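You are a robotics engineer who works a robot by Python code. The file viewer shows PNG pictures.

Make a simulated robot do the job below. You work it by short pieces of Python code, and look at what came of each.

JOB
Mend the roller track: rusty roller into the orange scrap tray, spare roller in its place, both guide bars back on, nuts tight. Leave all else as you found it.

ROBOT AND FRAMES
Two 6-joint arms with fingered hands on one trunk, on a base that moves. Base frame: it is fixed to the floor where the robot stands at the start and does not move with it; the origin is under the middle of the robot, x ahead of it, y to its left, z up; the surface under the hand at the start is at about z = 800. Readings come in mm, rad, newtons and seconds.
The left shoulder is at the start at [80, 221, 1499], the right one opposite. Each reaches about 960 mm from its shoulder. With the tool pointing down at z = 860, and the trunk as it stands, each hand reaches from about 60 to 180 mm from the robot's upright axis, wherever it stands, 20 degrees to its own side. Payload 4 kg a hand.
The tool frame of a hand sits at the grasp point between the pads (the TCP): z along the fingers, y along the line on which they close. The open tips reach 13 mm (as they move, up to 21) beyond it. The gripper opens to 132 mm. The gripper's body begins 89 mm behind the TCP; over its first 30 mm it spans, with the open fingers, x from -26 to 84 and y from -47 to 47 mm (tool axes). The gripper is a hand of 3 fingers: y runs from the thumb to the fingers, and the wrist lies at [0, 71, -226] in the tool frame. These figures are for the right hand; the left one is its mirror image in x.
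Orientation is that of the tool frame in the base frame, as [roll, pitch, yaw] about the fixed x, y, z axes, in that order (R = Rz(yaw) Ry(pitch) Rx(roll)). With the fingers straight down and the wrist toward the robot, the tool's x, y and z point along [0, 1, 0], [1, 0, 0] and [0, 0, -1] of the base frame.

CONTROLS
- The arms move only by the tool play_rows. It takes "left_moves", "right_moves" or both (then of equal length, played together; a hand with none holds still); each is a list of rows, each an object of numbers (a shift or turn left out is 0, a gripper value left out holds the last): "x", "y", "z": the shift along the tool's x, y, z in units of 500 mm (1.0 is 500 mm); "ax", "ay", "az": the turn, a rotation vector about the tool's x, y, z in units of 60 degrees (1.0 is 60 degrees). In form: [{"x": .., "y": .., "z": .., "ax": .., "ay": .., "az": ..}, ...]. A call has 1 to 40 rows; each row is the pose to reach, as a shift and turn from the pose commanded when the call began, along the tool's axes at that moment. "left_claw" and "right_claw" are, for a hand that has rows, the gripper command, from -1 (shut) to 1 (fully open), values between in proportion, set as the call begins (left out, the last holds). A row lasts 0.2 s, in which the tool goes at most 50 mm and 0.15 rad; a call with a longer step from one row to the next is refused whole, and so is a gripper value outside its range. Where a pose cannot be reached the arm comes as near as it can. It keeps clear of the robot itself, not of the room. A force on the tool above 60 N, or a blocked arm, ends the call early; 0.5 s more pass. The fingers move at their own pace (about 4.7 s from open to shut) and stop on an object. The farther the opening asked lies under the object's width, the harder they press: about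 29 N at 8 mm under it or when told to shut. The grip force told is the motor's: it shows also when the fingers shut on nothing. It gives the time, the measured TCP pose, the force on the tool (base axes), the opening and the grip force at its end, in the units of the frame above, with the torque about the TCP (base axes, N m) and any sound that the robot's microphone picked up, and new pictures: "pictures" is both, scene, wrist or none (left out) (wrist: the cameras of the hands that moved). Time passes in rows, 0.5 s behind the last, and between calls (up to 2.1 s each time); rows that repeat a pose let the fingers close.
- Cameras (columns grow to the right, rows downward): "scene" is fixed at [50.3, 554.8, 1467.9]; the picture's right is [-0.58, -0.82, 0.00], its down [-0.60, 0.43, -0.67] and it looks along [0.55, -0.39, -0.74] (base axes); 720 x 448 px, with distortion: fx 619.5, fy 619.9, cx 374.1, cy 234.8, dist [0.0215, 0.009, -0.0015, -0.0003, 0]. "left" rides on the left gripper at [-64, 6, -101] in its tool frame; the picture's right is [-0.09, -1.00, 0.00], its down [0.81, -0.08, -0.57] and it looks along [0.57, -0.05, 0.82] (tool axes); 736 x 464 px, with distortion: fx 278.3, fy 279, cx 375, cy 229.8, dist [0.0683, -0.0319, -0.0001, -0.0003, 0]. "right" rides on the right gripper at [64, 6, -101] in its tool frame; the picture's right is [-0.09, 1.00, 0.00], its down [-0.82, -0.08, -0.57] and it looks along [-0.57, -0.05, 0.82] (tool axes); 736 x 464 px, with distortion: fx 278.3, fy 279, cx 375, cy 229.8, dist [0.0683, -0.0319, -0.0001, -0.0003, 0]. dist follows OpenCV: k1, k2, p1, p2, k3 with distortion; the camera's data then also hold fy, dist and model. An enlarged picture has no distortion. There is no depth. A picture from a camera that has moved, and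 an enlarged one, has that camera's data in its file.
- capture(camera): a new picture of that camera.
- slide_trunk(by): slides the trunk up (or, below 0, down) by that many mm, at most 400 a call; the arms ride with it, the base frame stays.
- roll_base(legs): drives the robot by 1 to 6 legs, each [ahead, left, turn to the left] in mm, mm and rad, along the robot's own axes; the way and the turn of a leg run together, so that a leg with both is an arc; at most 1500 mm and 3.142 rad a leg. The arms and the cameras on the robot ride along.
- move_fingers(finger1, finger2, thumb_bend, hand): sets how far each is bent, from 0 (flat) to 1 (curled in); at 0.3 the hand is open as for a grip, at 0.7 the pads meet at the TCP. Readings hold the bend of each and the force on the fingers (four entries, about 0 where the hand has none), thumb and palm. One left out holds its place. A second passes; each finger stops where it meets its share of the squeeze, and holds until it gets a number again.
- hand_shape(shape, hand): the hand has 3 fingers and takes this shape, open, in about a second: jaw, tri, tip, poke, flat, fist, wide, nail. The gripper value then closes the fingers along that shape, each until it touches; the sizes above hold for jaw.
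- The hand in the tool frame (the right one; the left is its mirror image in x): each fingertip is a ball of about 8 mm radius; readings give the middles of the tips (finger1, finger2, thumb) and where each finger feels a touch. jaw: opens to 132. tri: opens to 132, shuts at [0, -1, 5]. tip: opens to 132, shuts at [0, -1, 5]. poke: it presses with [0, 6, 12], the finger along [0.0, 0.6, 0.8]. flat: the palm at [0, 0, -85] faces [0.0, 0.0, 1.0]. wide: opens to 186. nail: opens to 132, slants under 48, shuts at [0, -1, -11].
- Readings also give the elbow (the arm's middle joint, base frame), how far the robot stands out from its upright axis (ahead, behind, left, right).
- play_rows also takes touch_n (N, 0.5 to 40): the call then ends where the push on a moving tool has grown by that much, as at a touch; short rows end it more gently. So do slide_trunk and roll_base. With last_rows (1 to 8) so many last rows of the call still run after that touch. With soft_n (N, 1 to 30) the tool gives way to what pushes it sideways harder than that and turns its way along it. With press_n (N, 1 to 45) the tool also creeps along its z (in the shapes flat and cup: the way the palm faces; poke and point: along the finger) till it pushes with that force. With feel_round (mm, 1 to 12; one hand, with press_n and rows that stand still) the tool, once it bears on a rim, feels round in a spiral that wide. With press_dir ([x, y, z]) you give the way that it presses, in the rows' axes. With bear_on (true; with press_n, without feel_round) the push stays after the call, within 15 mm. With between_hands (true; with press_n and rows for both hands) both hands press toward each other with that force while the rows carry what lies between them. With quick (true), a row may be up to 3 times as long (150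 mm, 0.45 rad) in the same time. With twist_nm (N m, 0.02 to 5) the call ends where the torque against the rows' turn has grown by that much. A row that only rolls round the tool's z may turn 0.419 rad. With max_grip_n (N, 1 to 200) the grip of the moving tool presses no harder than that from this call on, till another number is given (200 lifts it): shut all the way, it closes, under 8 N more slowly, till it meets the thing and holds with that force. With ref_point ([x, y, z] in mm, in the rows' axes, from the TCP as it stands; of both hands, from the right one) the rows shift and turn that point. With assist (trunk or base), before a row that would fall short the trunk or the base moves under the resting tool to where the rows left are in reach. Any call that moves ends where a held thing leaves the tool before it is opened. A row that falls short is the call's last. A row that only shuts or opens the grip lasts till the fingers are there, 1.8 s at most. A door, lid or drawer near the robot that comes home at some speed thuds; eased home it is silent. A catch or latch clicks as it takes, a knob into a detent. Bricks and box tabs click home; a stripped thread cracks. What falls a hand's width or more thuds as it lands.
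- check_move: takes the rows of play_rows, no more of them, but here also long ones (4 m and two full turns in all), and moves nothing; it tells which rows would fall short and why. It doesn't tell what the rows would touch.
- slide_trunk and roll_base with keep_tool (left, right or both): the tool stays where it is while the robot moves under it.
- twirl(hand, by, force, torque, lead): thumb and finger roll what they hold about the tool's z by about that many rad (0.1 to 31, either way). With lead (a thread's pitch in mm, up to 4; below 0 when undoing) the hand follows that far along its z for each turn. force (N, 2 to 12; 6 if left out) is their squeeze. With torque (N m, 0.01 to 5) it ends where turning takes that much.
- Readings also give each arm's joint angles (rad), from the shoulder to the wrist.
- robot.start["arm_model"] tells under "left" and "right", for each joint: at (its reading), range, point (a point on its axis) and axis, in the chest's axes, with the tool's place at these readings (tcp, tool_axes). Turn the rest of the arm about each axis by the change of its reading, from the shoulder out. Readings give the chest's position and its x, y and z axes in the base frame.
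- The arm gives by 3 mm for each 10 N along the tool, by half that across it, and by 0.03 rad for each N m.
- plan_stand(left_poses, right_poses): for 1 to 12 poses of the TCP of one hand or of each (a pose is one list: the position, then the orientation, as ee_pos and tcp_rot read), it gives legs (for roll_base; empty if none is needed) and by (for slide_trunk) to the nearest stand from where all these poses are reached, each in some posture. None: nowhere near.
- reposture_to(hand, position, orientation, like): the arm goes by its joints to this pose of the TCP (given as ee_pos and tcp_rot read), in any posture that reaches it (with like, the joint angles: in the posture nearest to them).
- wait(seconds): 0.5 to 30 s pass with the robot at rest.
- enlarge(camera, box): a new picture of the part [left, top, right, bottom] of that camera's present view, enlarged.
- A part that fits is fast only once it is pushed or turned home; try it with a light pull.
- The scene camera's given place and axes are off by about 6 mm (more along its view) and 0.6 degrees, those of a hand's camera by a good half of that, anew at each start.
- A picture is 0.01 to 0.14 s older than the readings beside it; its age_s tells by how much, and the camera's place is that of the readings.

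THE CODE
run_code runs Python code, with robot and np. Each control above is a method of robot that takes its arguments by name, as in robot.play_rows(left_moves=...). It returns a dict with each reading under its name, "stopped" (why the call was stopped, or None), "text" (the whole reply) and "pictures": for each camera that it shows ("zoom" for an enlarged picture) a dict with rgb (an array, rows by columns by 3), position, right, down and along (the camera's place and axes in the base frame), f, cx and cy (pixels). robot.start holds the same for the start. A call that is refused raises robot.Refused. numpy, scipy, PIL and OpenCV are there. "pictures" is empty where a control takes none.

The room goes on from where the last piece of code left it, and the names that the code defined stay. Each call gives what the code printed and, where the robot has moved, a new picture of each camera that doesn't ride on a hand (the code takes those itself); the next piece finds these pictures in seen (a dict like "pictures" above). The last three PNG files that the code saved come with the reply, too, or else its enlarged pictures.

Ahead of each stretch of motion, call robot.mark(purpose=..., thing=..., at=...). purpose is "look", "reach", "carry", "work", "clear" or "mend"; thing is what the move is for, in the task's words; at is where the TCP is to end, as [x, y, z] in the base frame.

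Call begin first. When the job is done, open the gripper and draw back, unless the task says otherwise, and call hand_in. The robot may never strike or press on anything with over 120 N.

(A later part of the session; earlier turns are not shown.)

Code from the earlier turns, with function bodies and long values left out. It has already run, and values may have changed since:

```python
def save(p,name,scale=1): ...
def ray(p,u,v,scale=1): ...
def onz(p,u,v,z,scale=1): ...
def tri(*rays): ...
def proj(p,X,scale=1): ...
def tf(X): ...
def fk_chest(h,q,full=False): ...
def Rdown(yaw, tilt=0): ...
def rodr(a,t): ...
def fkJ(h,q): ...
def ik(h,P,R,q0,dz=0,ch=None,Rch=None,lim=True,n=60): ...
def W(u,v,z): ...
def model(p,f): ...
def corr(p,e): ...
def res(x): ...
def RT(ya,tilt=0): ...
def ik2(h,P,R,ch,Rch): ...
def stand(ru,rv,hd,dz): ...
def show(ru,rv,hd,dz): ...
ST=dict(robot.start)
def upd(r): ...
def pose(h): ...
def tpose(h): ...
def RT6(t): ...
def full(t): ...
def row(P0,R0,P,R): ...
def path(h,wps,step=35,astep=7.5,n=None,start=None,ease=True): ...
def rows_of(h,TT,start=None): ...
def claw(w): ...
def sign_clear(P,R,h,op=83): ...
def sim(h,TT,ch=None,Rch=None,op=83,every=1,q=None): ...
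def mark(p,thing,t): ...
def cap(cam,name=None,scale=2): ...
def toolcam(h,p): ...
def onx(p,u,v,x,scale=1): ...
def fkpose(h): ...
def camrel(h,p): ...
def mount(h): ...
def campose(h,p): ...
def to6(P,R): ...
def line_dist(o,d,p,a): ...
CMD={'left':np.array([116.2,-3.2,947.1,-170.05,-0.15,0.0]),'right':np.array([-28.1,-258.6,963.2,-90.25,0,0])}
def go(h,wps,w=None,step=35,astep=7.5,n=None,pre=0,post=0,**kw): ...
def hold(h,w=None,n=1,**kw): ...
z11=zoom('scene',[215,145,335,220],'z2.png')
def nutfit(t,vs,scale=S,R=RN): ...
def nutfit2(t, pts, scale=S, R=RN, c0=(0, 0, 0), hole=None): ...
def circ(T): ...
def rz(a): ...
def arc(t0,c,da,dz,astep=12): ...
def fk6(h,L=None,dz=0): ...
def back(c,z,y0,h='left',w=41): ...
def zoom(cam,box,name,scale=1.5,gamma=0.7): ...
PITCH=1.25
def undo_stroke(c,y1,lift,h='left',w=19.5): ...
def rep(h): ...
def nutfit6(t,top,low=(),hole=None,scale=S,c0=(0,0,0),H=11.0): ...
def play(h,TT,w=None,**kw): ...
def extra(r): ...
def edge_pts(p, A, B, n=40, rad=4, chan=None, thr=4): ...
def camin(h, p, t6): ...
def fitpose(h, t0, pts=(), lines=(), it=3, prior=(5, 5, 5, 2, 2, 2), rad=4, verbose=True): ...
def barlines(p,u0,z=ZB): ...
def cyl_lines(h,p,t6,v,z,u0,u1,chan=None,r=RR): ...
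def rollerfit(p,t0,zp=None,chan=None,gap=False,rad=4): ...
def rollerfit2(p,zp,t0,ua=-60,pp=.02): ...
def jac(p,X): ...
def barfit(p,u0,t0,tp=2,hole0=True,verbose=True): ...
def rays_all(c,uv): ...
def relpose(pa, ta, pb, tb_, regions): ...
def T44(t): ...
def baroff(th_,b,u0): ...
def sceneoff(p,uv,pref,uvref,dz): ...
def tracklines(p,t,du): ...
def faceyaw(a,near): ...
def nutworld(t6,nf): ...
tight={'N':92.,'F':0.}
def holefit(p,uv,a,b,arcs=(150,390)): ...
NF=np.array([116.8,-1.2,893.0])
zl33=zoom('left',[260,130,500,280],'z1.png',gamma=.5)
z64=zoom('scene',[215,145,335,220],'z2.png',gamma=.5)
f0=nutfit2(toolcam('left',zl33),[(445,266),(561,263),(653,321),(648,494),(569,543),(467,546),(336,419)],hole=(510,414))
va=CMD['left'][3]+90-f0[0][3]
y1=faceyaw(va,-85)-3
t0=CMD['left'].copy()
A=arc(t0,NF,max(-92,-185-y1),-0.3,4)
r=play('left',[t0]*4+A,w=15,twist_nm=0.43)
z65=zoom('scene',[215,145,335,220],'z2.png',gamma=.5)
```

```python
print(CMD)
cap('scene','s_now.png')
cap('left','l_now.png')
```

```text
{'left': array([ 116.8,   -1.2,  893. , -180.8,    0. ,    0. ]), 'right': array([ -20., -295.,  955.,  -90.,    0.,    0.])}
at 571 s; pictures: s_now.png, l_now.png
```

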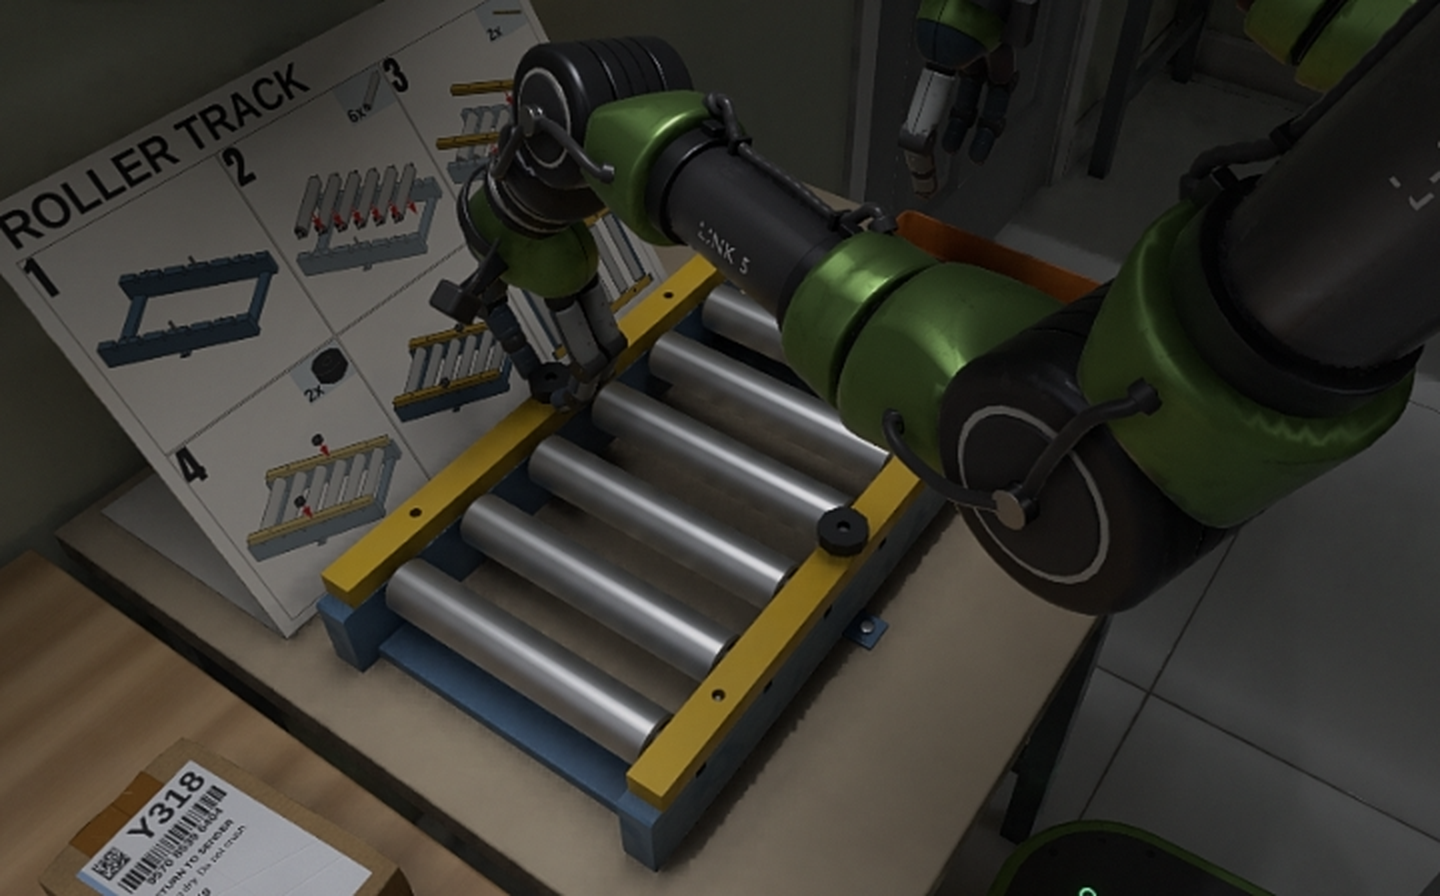

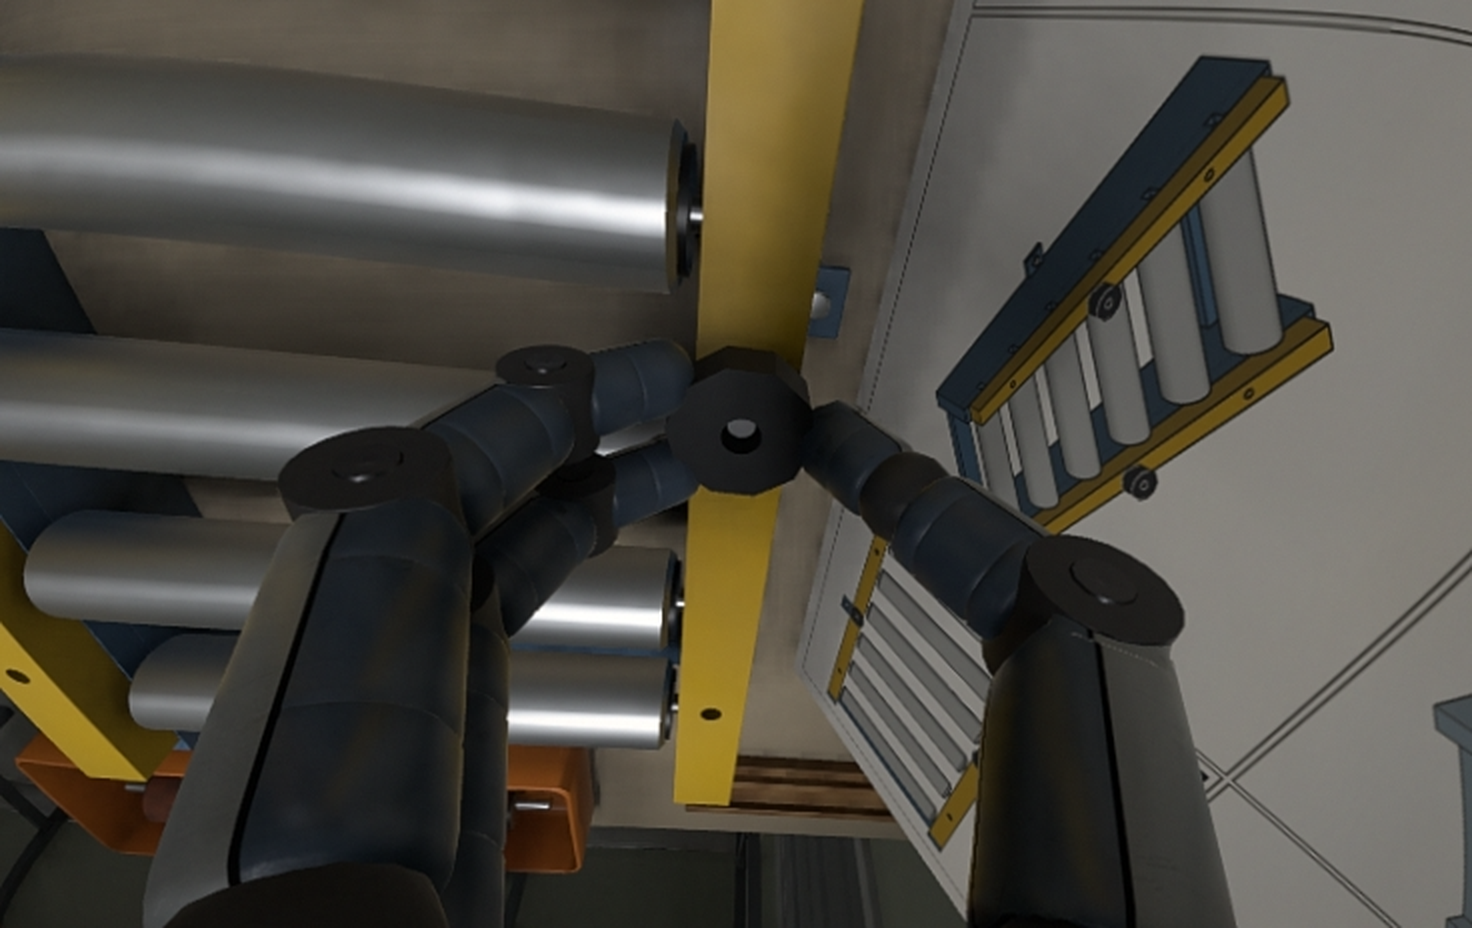

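```python
t0=CMD['left'].copy()
mark('work','far nut',t0)
r=play('left',[t0+np.array([0,0,0,-k,0,0]) for k in (2,4,5.5,7)],twist_nm=0.25)
print(r['text'])
cap('left','l_now.png')
c=CMD['left'].copy()
TT=list(path('left',[[c[0]-1,c[1],922,c[3]],[60,10,955,-180],[-200,60,990,-165]],start=c))
sim('left',TT,op=56)
```

```text
left t=572.0 pose [118.7, -3.3, 890.6, -187.0, 0.0, -0.1] F [1.5, -5.6, -0.6] M [-0.04, 0.0, 0.41] w 26.6 g 28.9 fk [114.3, -3.2, 892.7, -186.9, -0.3, -0.1]
clock: 572.0
left_ee_pos: [634.6, 297.8, 890.6]
left_tcp_rot: [3.141, -0.002, -1.342]
left_wrist_force: [3.3, -4.8, -0.6]
left_torque: [-0.04, -0.01, 0.41]
left_gripper_width: 26.6
left_gripper_force: 28.9
left_shape: jaw
left_bend: [0.64, 0.66, 0.62]
left_finger forces: [11.0, 17.6, 0.0, 0.0, 25.1, 0.1]
left_fingertips: [[-12.4, 18.8, 3.5], [11.5, 16.1, 4.0], [-0.5, -19.6, 2.8]]
left_touch: [[-8.4, 15.5, 3.6], [8.5, 12.3, 4.1], [0.2, -14.4, 2.6]]
left_joint angles: [-0.346, 0.269, 0.0, 1.323, -0.138, -0.902, -2.922]
left_elbow: [216.7, 264.9, 1148.1]
right_ee_pos: [604.4, -24.3, 955.8]
right_tcp_rot: [-3.141, -0.002, 0.35]
right_wrist_force: [-0.3, -0.6, -0.5]
right_torque: [0.0, -0.02, 0.03]
right_gripper_width: 43.8
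right_gripper_force: 0.1
right_shape: jaw
right_bend: [0.57, 0.57, 0.57]
right_finger forces: [0.1, 0.0, 0.0, 0.0, 0.0, 0.1]
right_fingertips: [[12.4, 29.1, 4.9], [-12.0, 28.8, 5.9], [0.2, -29.8, 3.5]]
right_joint angles: [0.241, -0.012, 0.0, 1.866, 0.733, -1.901, 1.614]
right_elbow: [288.9, -144.8, 1125.4]
left joints allow a turn about the tool's z of: [0.0, -2.443]
trunk travel left (down, up): [-752.0, 88.0]
robot x, y, heading: [96.5, 22.1, 0.404]
stands out: [668.0, 290.0, 311.0, 369.0]
chest position: [100.6, 20.5, 1500.0]
chest axes: [[0.9197, 0.3926, -0.0026], [-0.3926, 0.9197, 0.0013], [0.0029, -0.0002, 1.0]]
0 [ 116.5   -1.2  909.8 -187.8    0.     0. ] e=0 [-0.34, 0.27, 1.37, -0.12, -0.95, -2.96] sign 37
1 [ 102.8    1.3  937.7 -185.8    0.     0. ] e=0 [-0.35, 0.23, 1.5, -0.14, -1.05, -2.92] sign 63
2 [  72.8    7.4  951.2 -181.5    0.     0. ] e=0 [-0.36, 0.16, 1.64, -0.2, -1.13, -2.83] sign 95
3 [  41.1   13.7  959.8 -178.3    0.     0. ] e=0 [-0.38, 0.08, 1.76, -0.24, -1.19, -2.77] sign 127
4 [   9.    20.   967.2 -175.5    0.     0. ] e=0 [-0.4, 0.0, 1.88, -0.28, -1.24, -2.71] sign 159
5 [ -23.2   26.3  973.7 -172.9    0.     0. ] e=0 [-0.43, -0.08, 1.98, -0.32, -1.28, -2.65] sign 190
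6 [ -55.7   32.6  979.1 -170.5    0.     0. ] e=0 [-0.45, -0.15, 2.07, -0.36, -1.32, -2.59] sign 222
7 [ -88.3   38.9  983.5 -168.5    0.     0. ] e=0 [-0.48, -0.24, 2.16, -0.4, -1.35, -2.54] sign 253
8 [-121.1   45.1  986.8 -166.9    0.     0. ] e=0 [-0.52, -0.32, 2.24, -0.43, -1.36, -2.47] sign 283
9 [-153.9   51.3  988.9 -165.8    0.     0. ] e=0 [-0.57, -0.41, 2.31, -0.47, -1.37, -2.41] sign 313
10 [-186.8   57.5  989.9 -165.1    0.     0. ] e=0 [-0.63, -0.5, 2.37, -0.51, -1.38, -2.33] sign 342
11 [-200.   60.  990. -165.    0.    0.] e=0 [-0.66, -0.54, 2.39, -0.52, -1.38, -2.29] sign 354
at 572 s; pictures: scene, l_now.png
```

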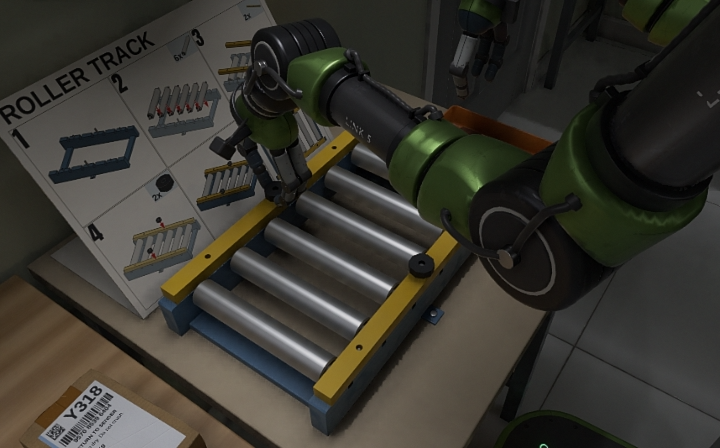

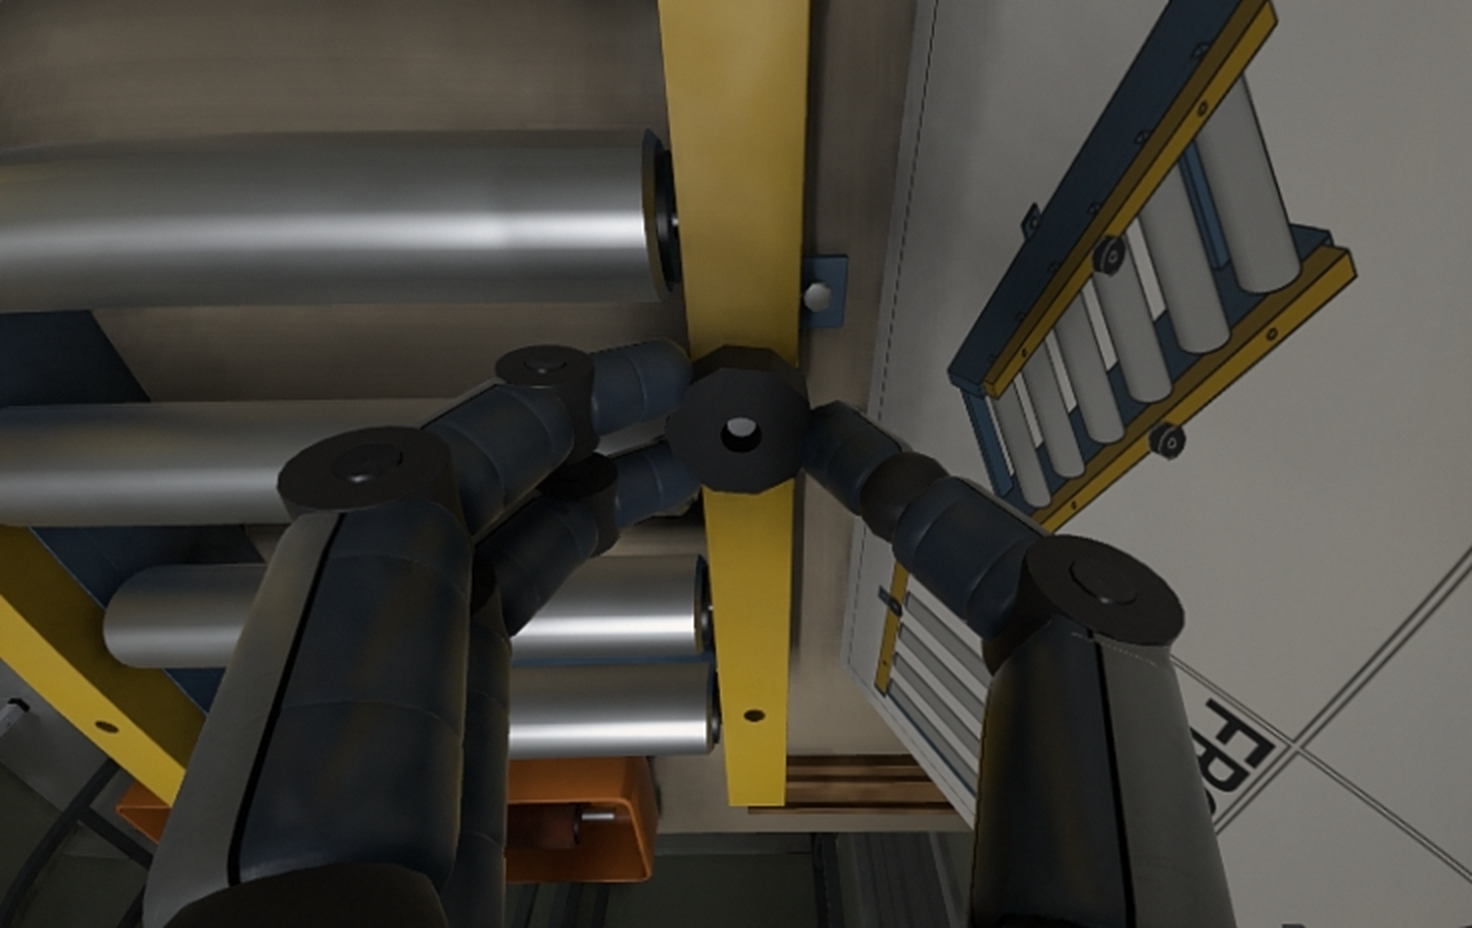

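```python
c=CMD['left'].copy()
end=[-190,50,1010,-165]
TT=[c]*4+list(path('left',[[c[0]-1,c[1],922,c[3]],[60,8,960,-181],end],start=c))
rr=robot.check_move(left_moves=rows_of('left',np.array([full(t) for t in TT]),CMD['left']))
print(rr['text'][:800])
```

```text
every row is in reach
left fingertips at the last pose, as now bent (base frame): [[305.0, 241.0, 1005.0], [321.0, 224.0, 1005.0], [344.0, 254.0, 1006.0]]
at 572 s; pictures: scene
```

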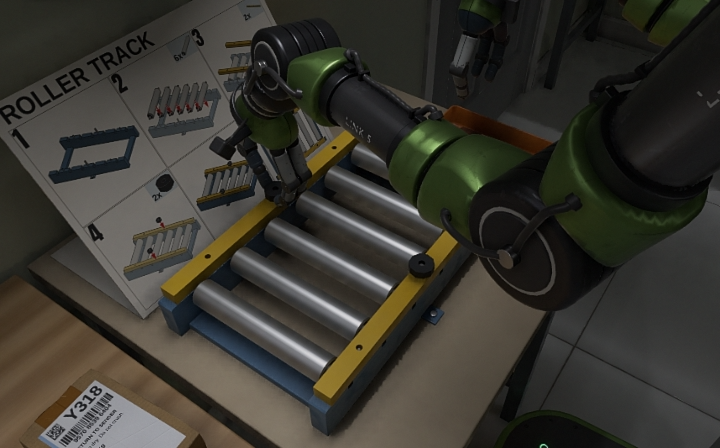

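```python
mark('clear','far nut',end)
r=play('left',TT,w=62)
print(r['text'])
cap('left','l_end.png')
cap('right','r_end.png')
cap('scene','s_end.png')
```

```text
left t=578.1 pose [-188.2, 50.1, 1006.8, -165.0, -0.1, -0.2] F [0.3, -0.0, 0.3] M [-0.01, 0.04, 0.0] w 61.3 g 0.1 fk [-192.4, 48.5, 1007.3, -165.0, -0.4, 0.1]
clock: 578.1
left_ee_pos: [328.0, 242.6, 1006.8]
left_tcp_rot: [-3.139, -0.003, -0.958]
left_wrist_force: [0.3, 0.1, 0.3]
left_torque: [-0.02, 0.03, 0.0]
left_gripper_width: 61.3
left_gripper_force: 0.1
left_shape: jaw
left_bend: [0.51, 0.51, 0.51]
left_finger forces: [0.0, 0.1, 0.0, 0.1, 0.0, 0.1]
left_fingertips: [[-11.9, 39.4, 5.3], [11.6, 39.7, 5.0], [-0.3, -39.4, 4.0]]
left_joint angles: [-0.693, -0.489, 0.0, 2.41, -0.536, -1.456, -2.306]
left_elbow: [-52.1, 295.3, 1149.5]
right_ee_pos: [603.6, -22.3, 954.9]
right_tcp_rot: [3.141, -0.002, 0.35]
right_wrist_force: [0.1, 0.4, -0.1]
right_torque: [-0.02, 0.0, 0.01]
right_gripper_width: 43.8
right_gripper_force: 0.0
right_shape: jaw
right_bend: [0.57, 0.57, 0.57]
right_finger forces: [0.0, 0.0, 0.0, 0.0, 0.1, 0.0]
right_fingertips: [[12.4, 29.1, 4.9], [-12.0, 28.8, 5.9], [0.2, -29.8, 3.5]]
right_joint angles: [0.239, -0.009, 0.0, 1.859, 0.731, -1.899, 1.614]
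right_elbow: [291.3, -145.6, 1123.3]
left joints allow a turn about the tool's z of: [0.524, -0.698]
trunk travel left (down, up): [-752.0, 88.0]
robot x, y, heading: [96.5, 22.1, 0.404]
stands out: [538.0, 290.0, 390.0, 368.0]
chest position: [98.2, 20.7, 1500.3]
chest axes: [[0.9197, 0.3927, -0.0012], [-0.3927, 0.9197, 0.0002], [0.0012, 0.0003, 1.0]]
at 578 s; pictures: scene, l_end.png, r_end.png, s_end.png
```

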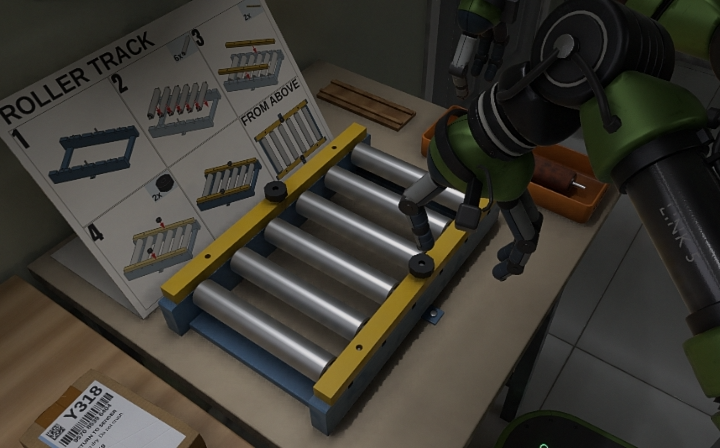

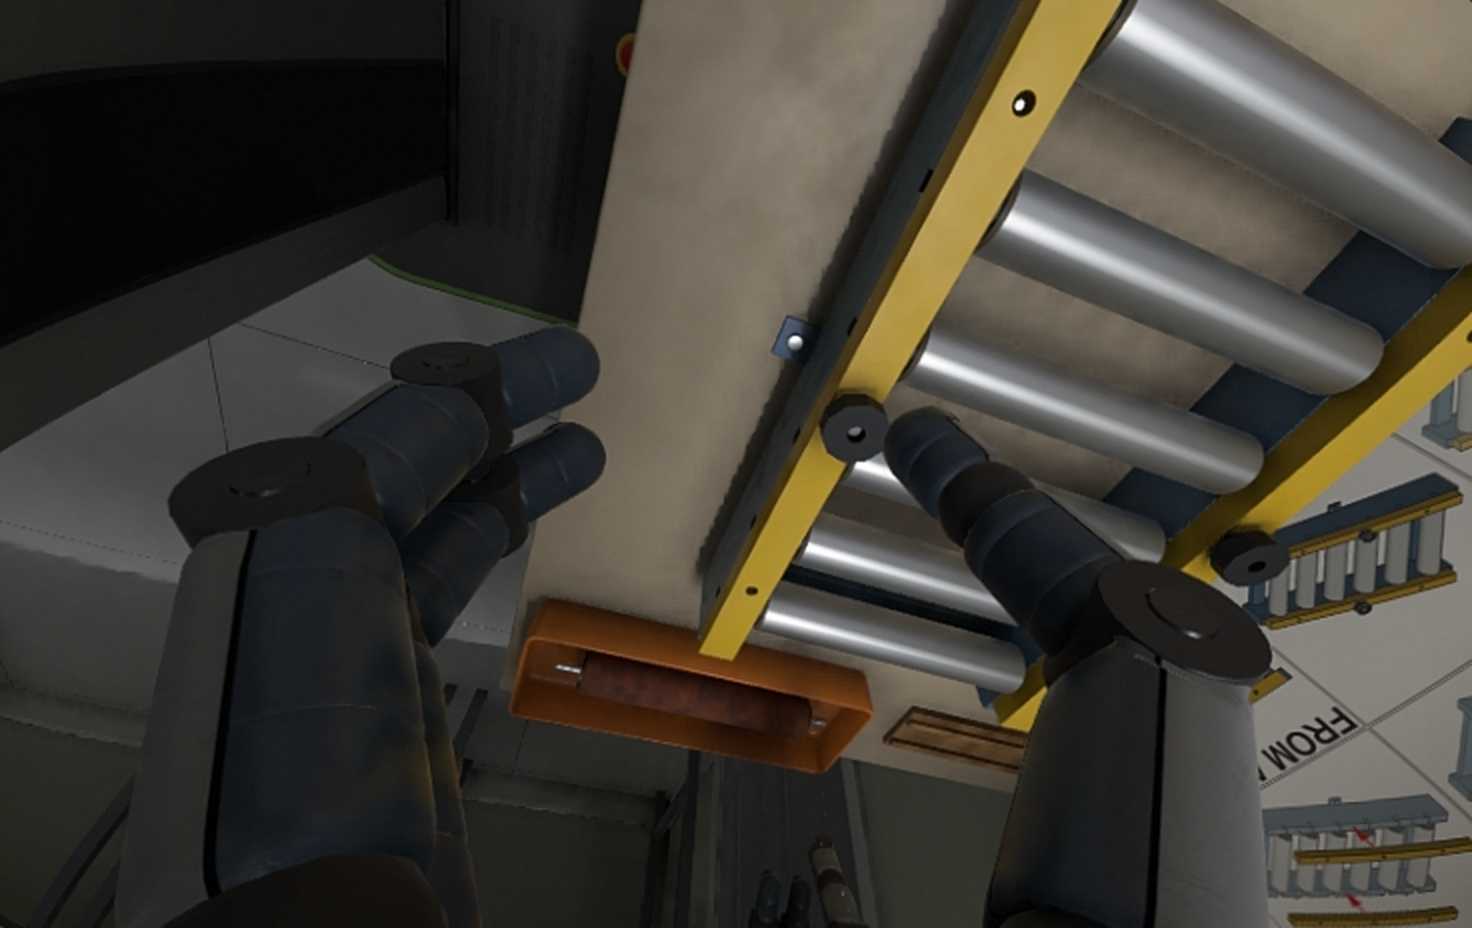

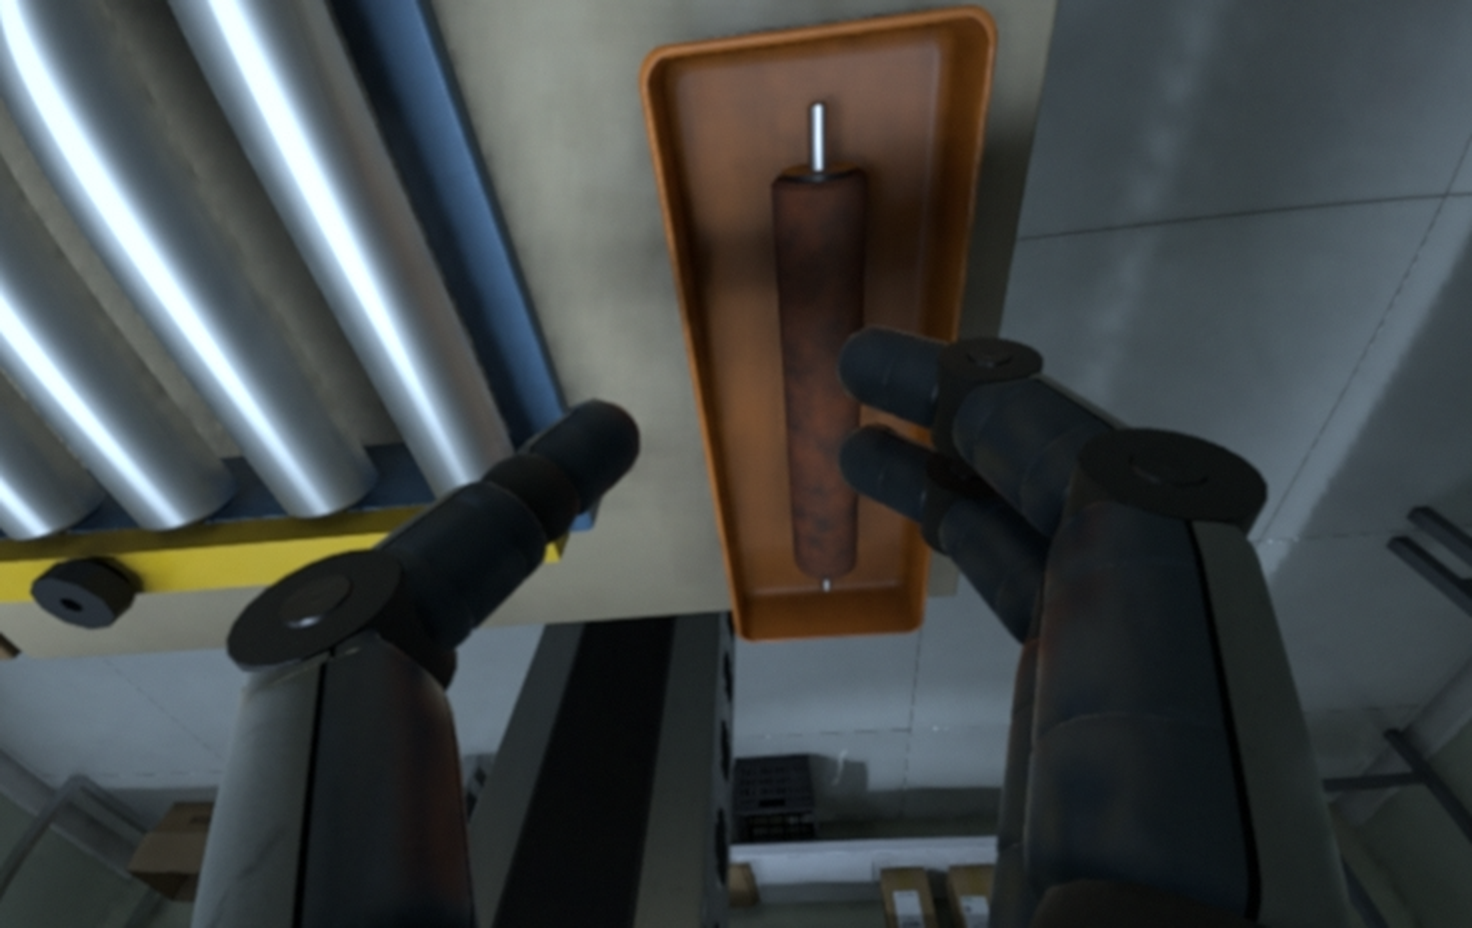

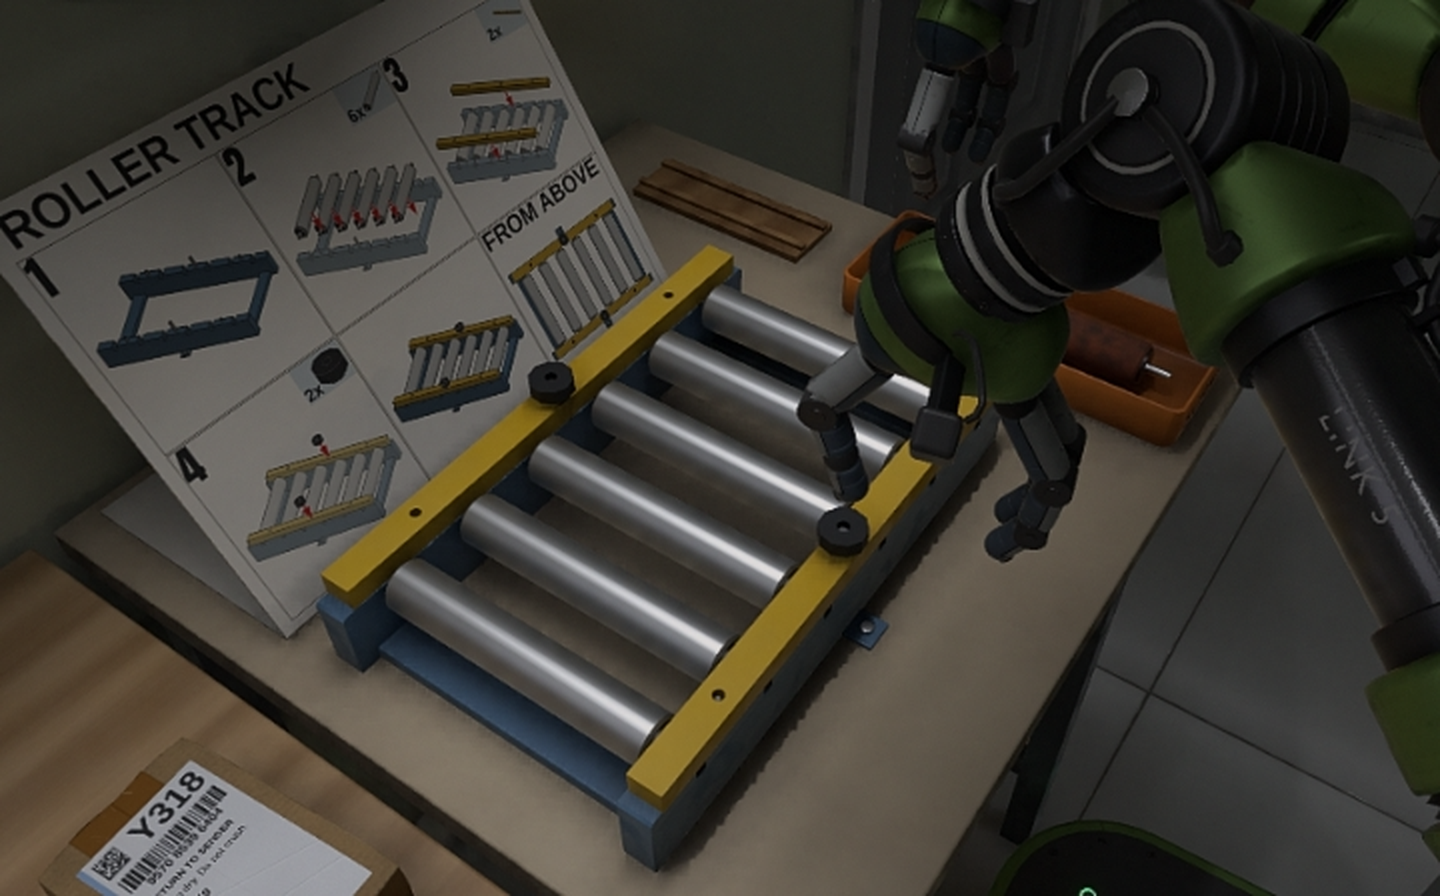

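```python
from PIL import Image
a=zoom('scene',[215,145,335,220],None)
b=zoom('scene',[365,235,485,310],None)
g=lambda p:(255*(np.asarray(p['rgb'])/255.)**0.6).astype(np.uint8)
Image.fromarray(np.hstack([g(a),g(b)])).save('nuts_end.png')
s0=robot.start['pictures']['scene']
s1=robot.capture(camera='scene')['pictures']['scene']
Image.fromarray(np.hstack([g(s0),g(s1)])).save('cmp.png')
d=np.abs(np.asarray(s0['rgb']).astype(float)-np.asarray(s1['rgb']).astype(float)).max(2)
Image.fromarray(np.clip(d*5,0,255).astype(np.uint8)).resize((1440,896)).save('diff.png')
print(s0['position'],s1['position'])
```

```text
[  50.3  554.8 1467.9] [  50.3  554.8 1467.9]
at 578 s; pictures: nuts_end.png, cmp.png, diff.png
```

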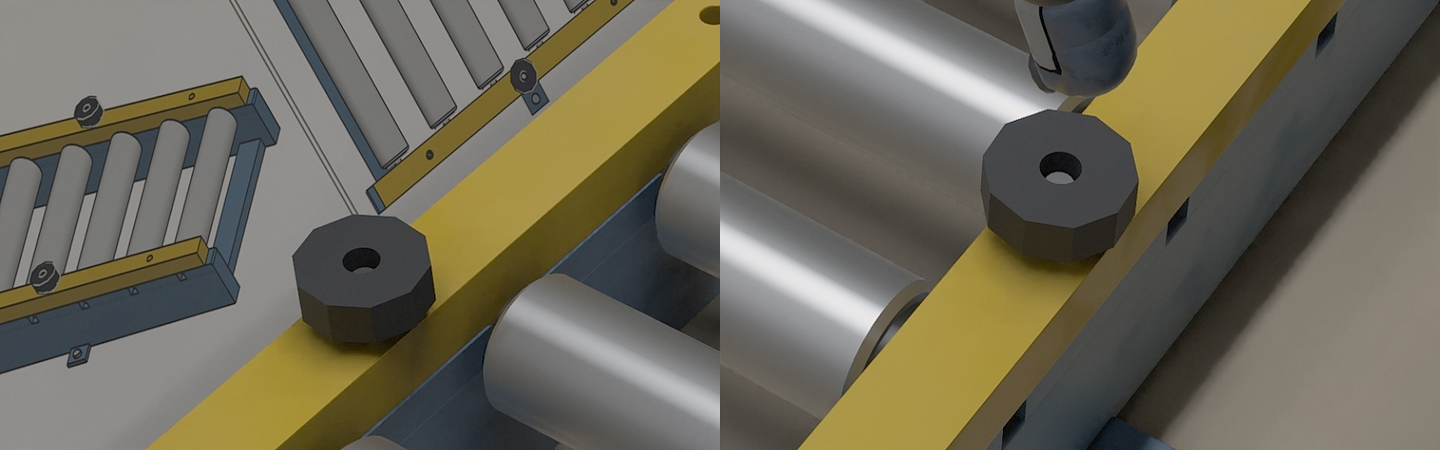

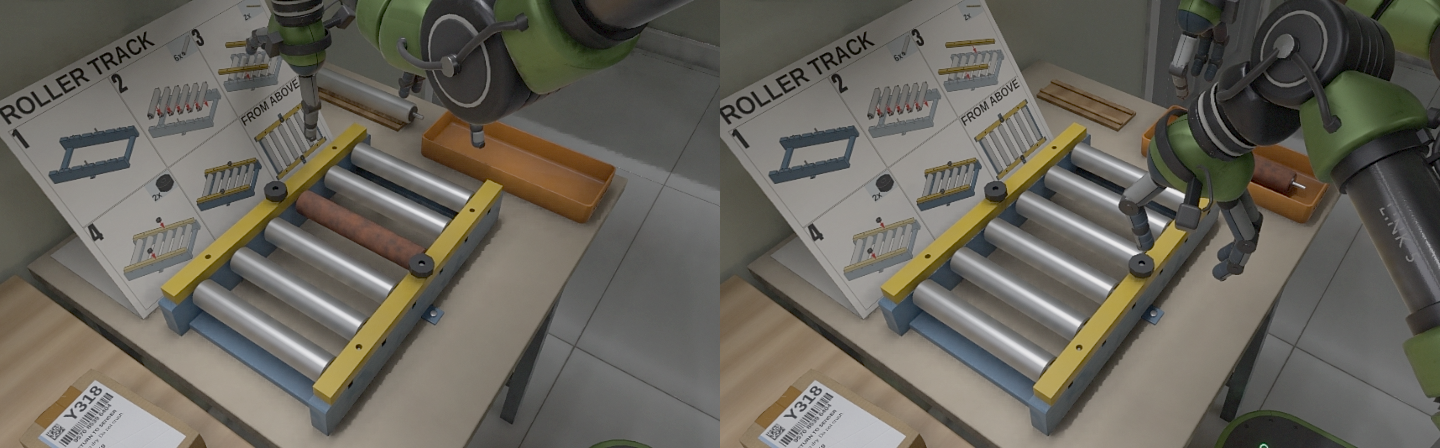

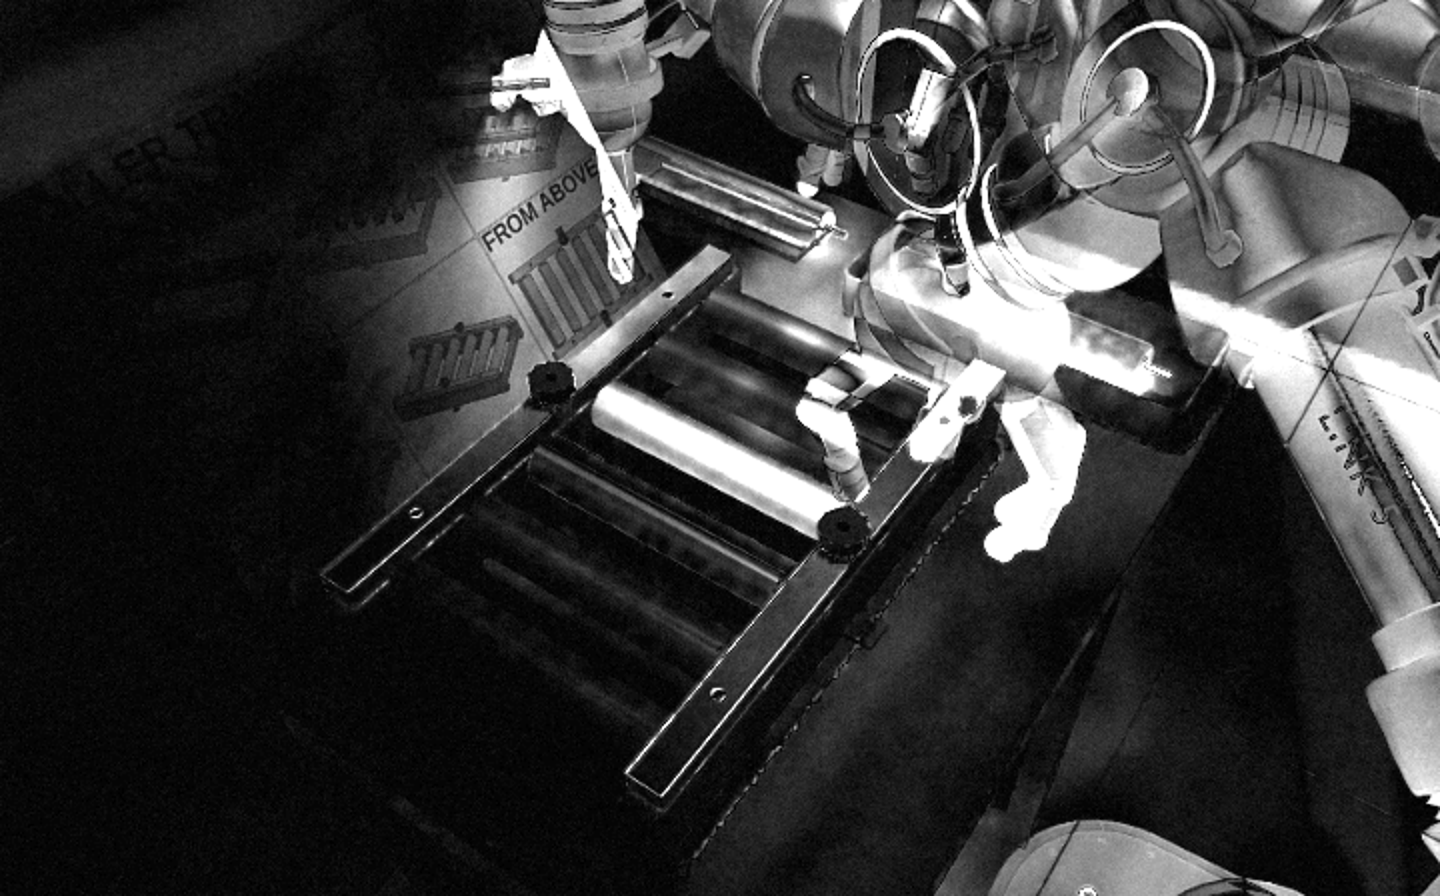

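Request:
hand_in()

```text
Handed in.
```

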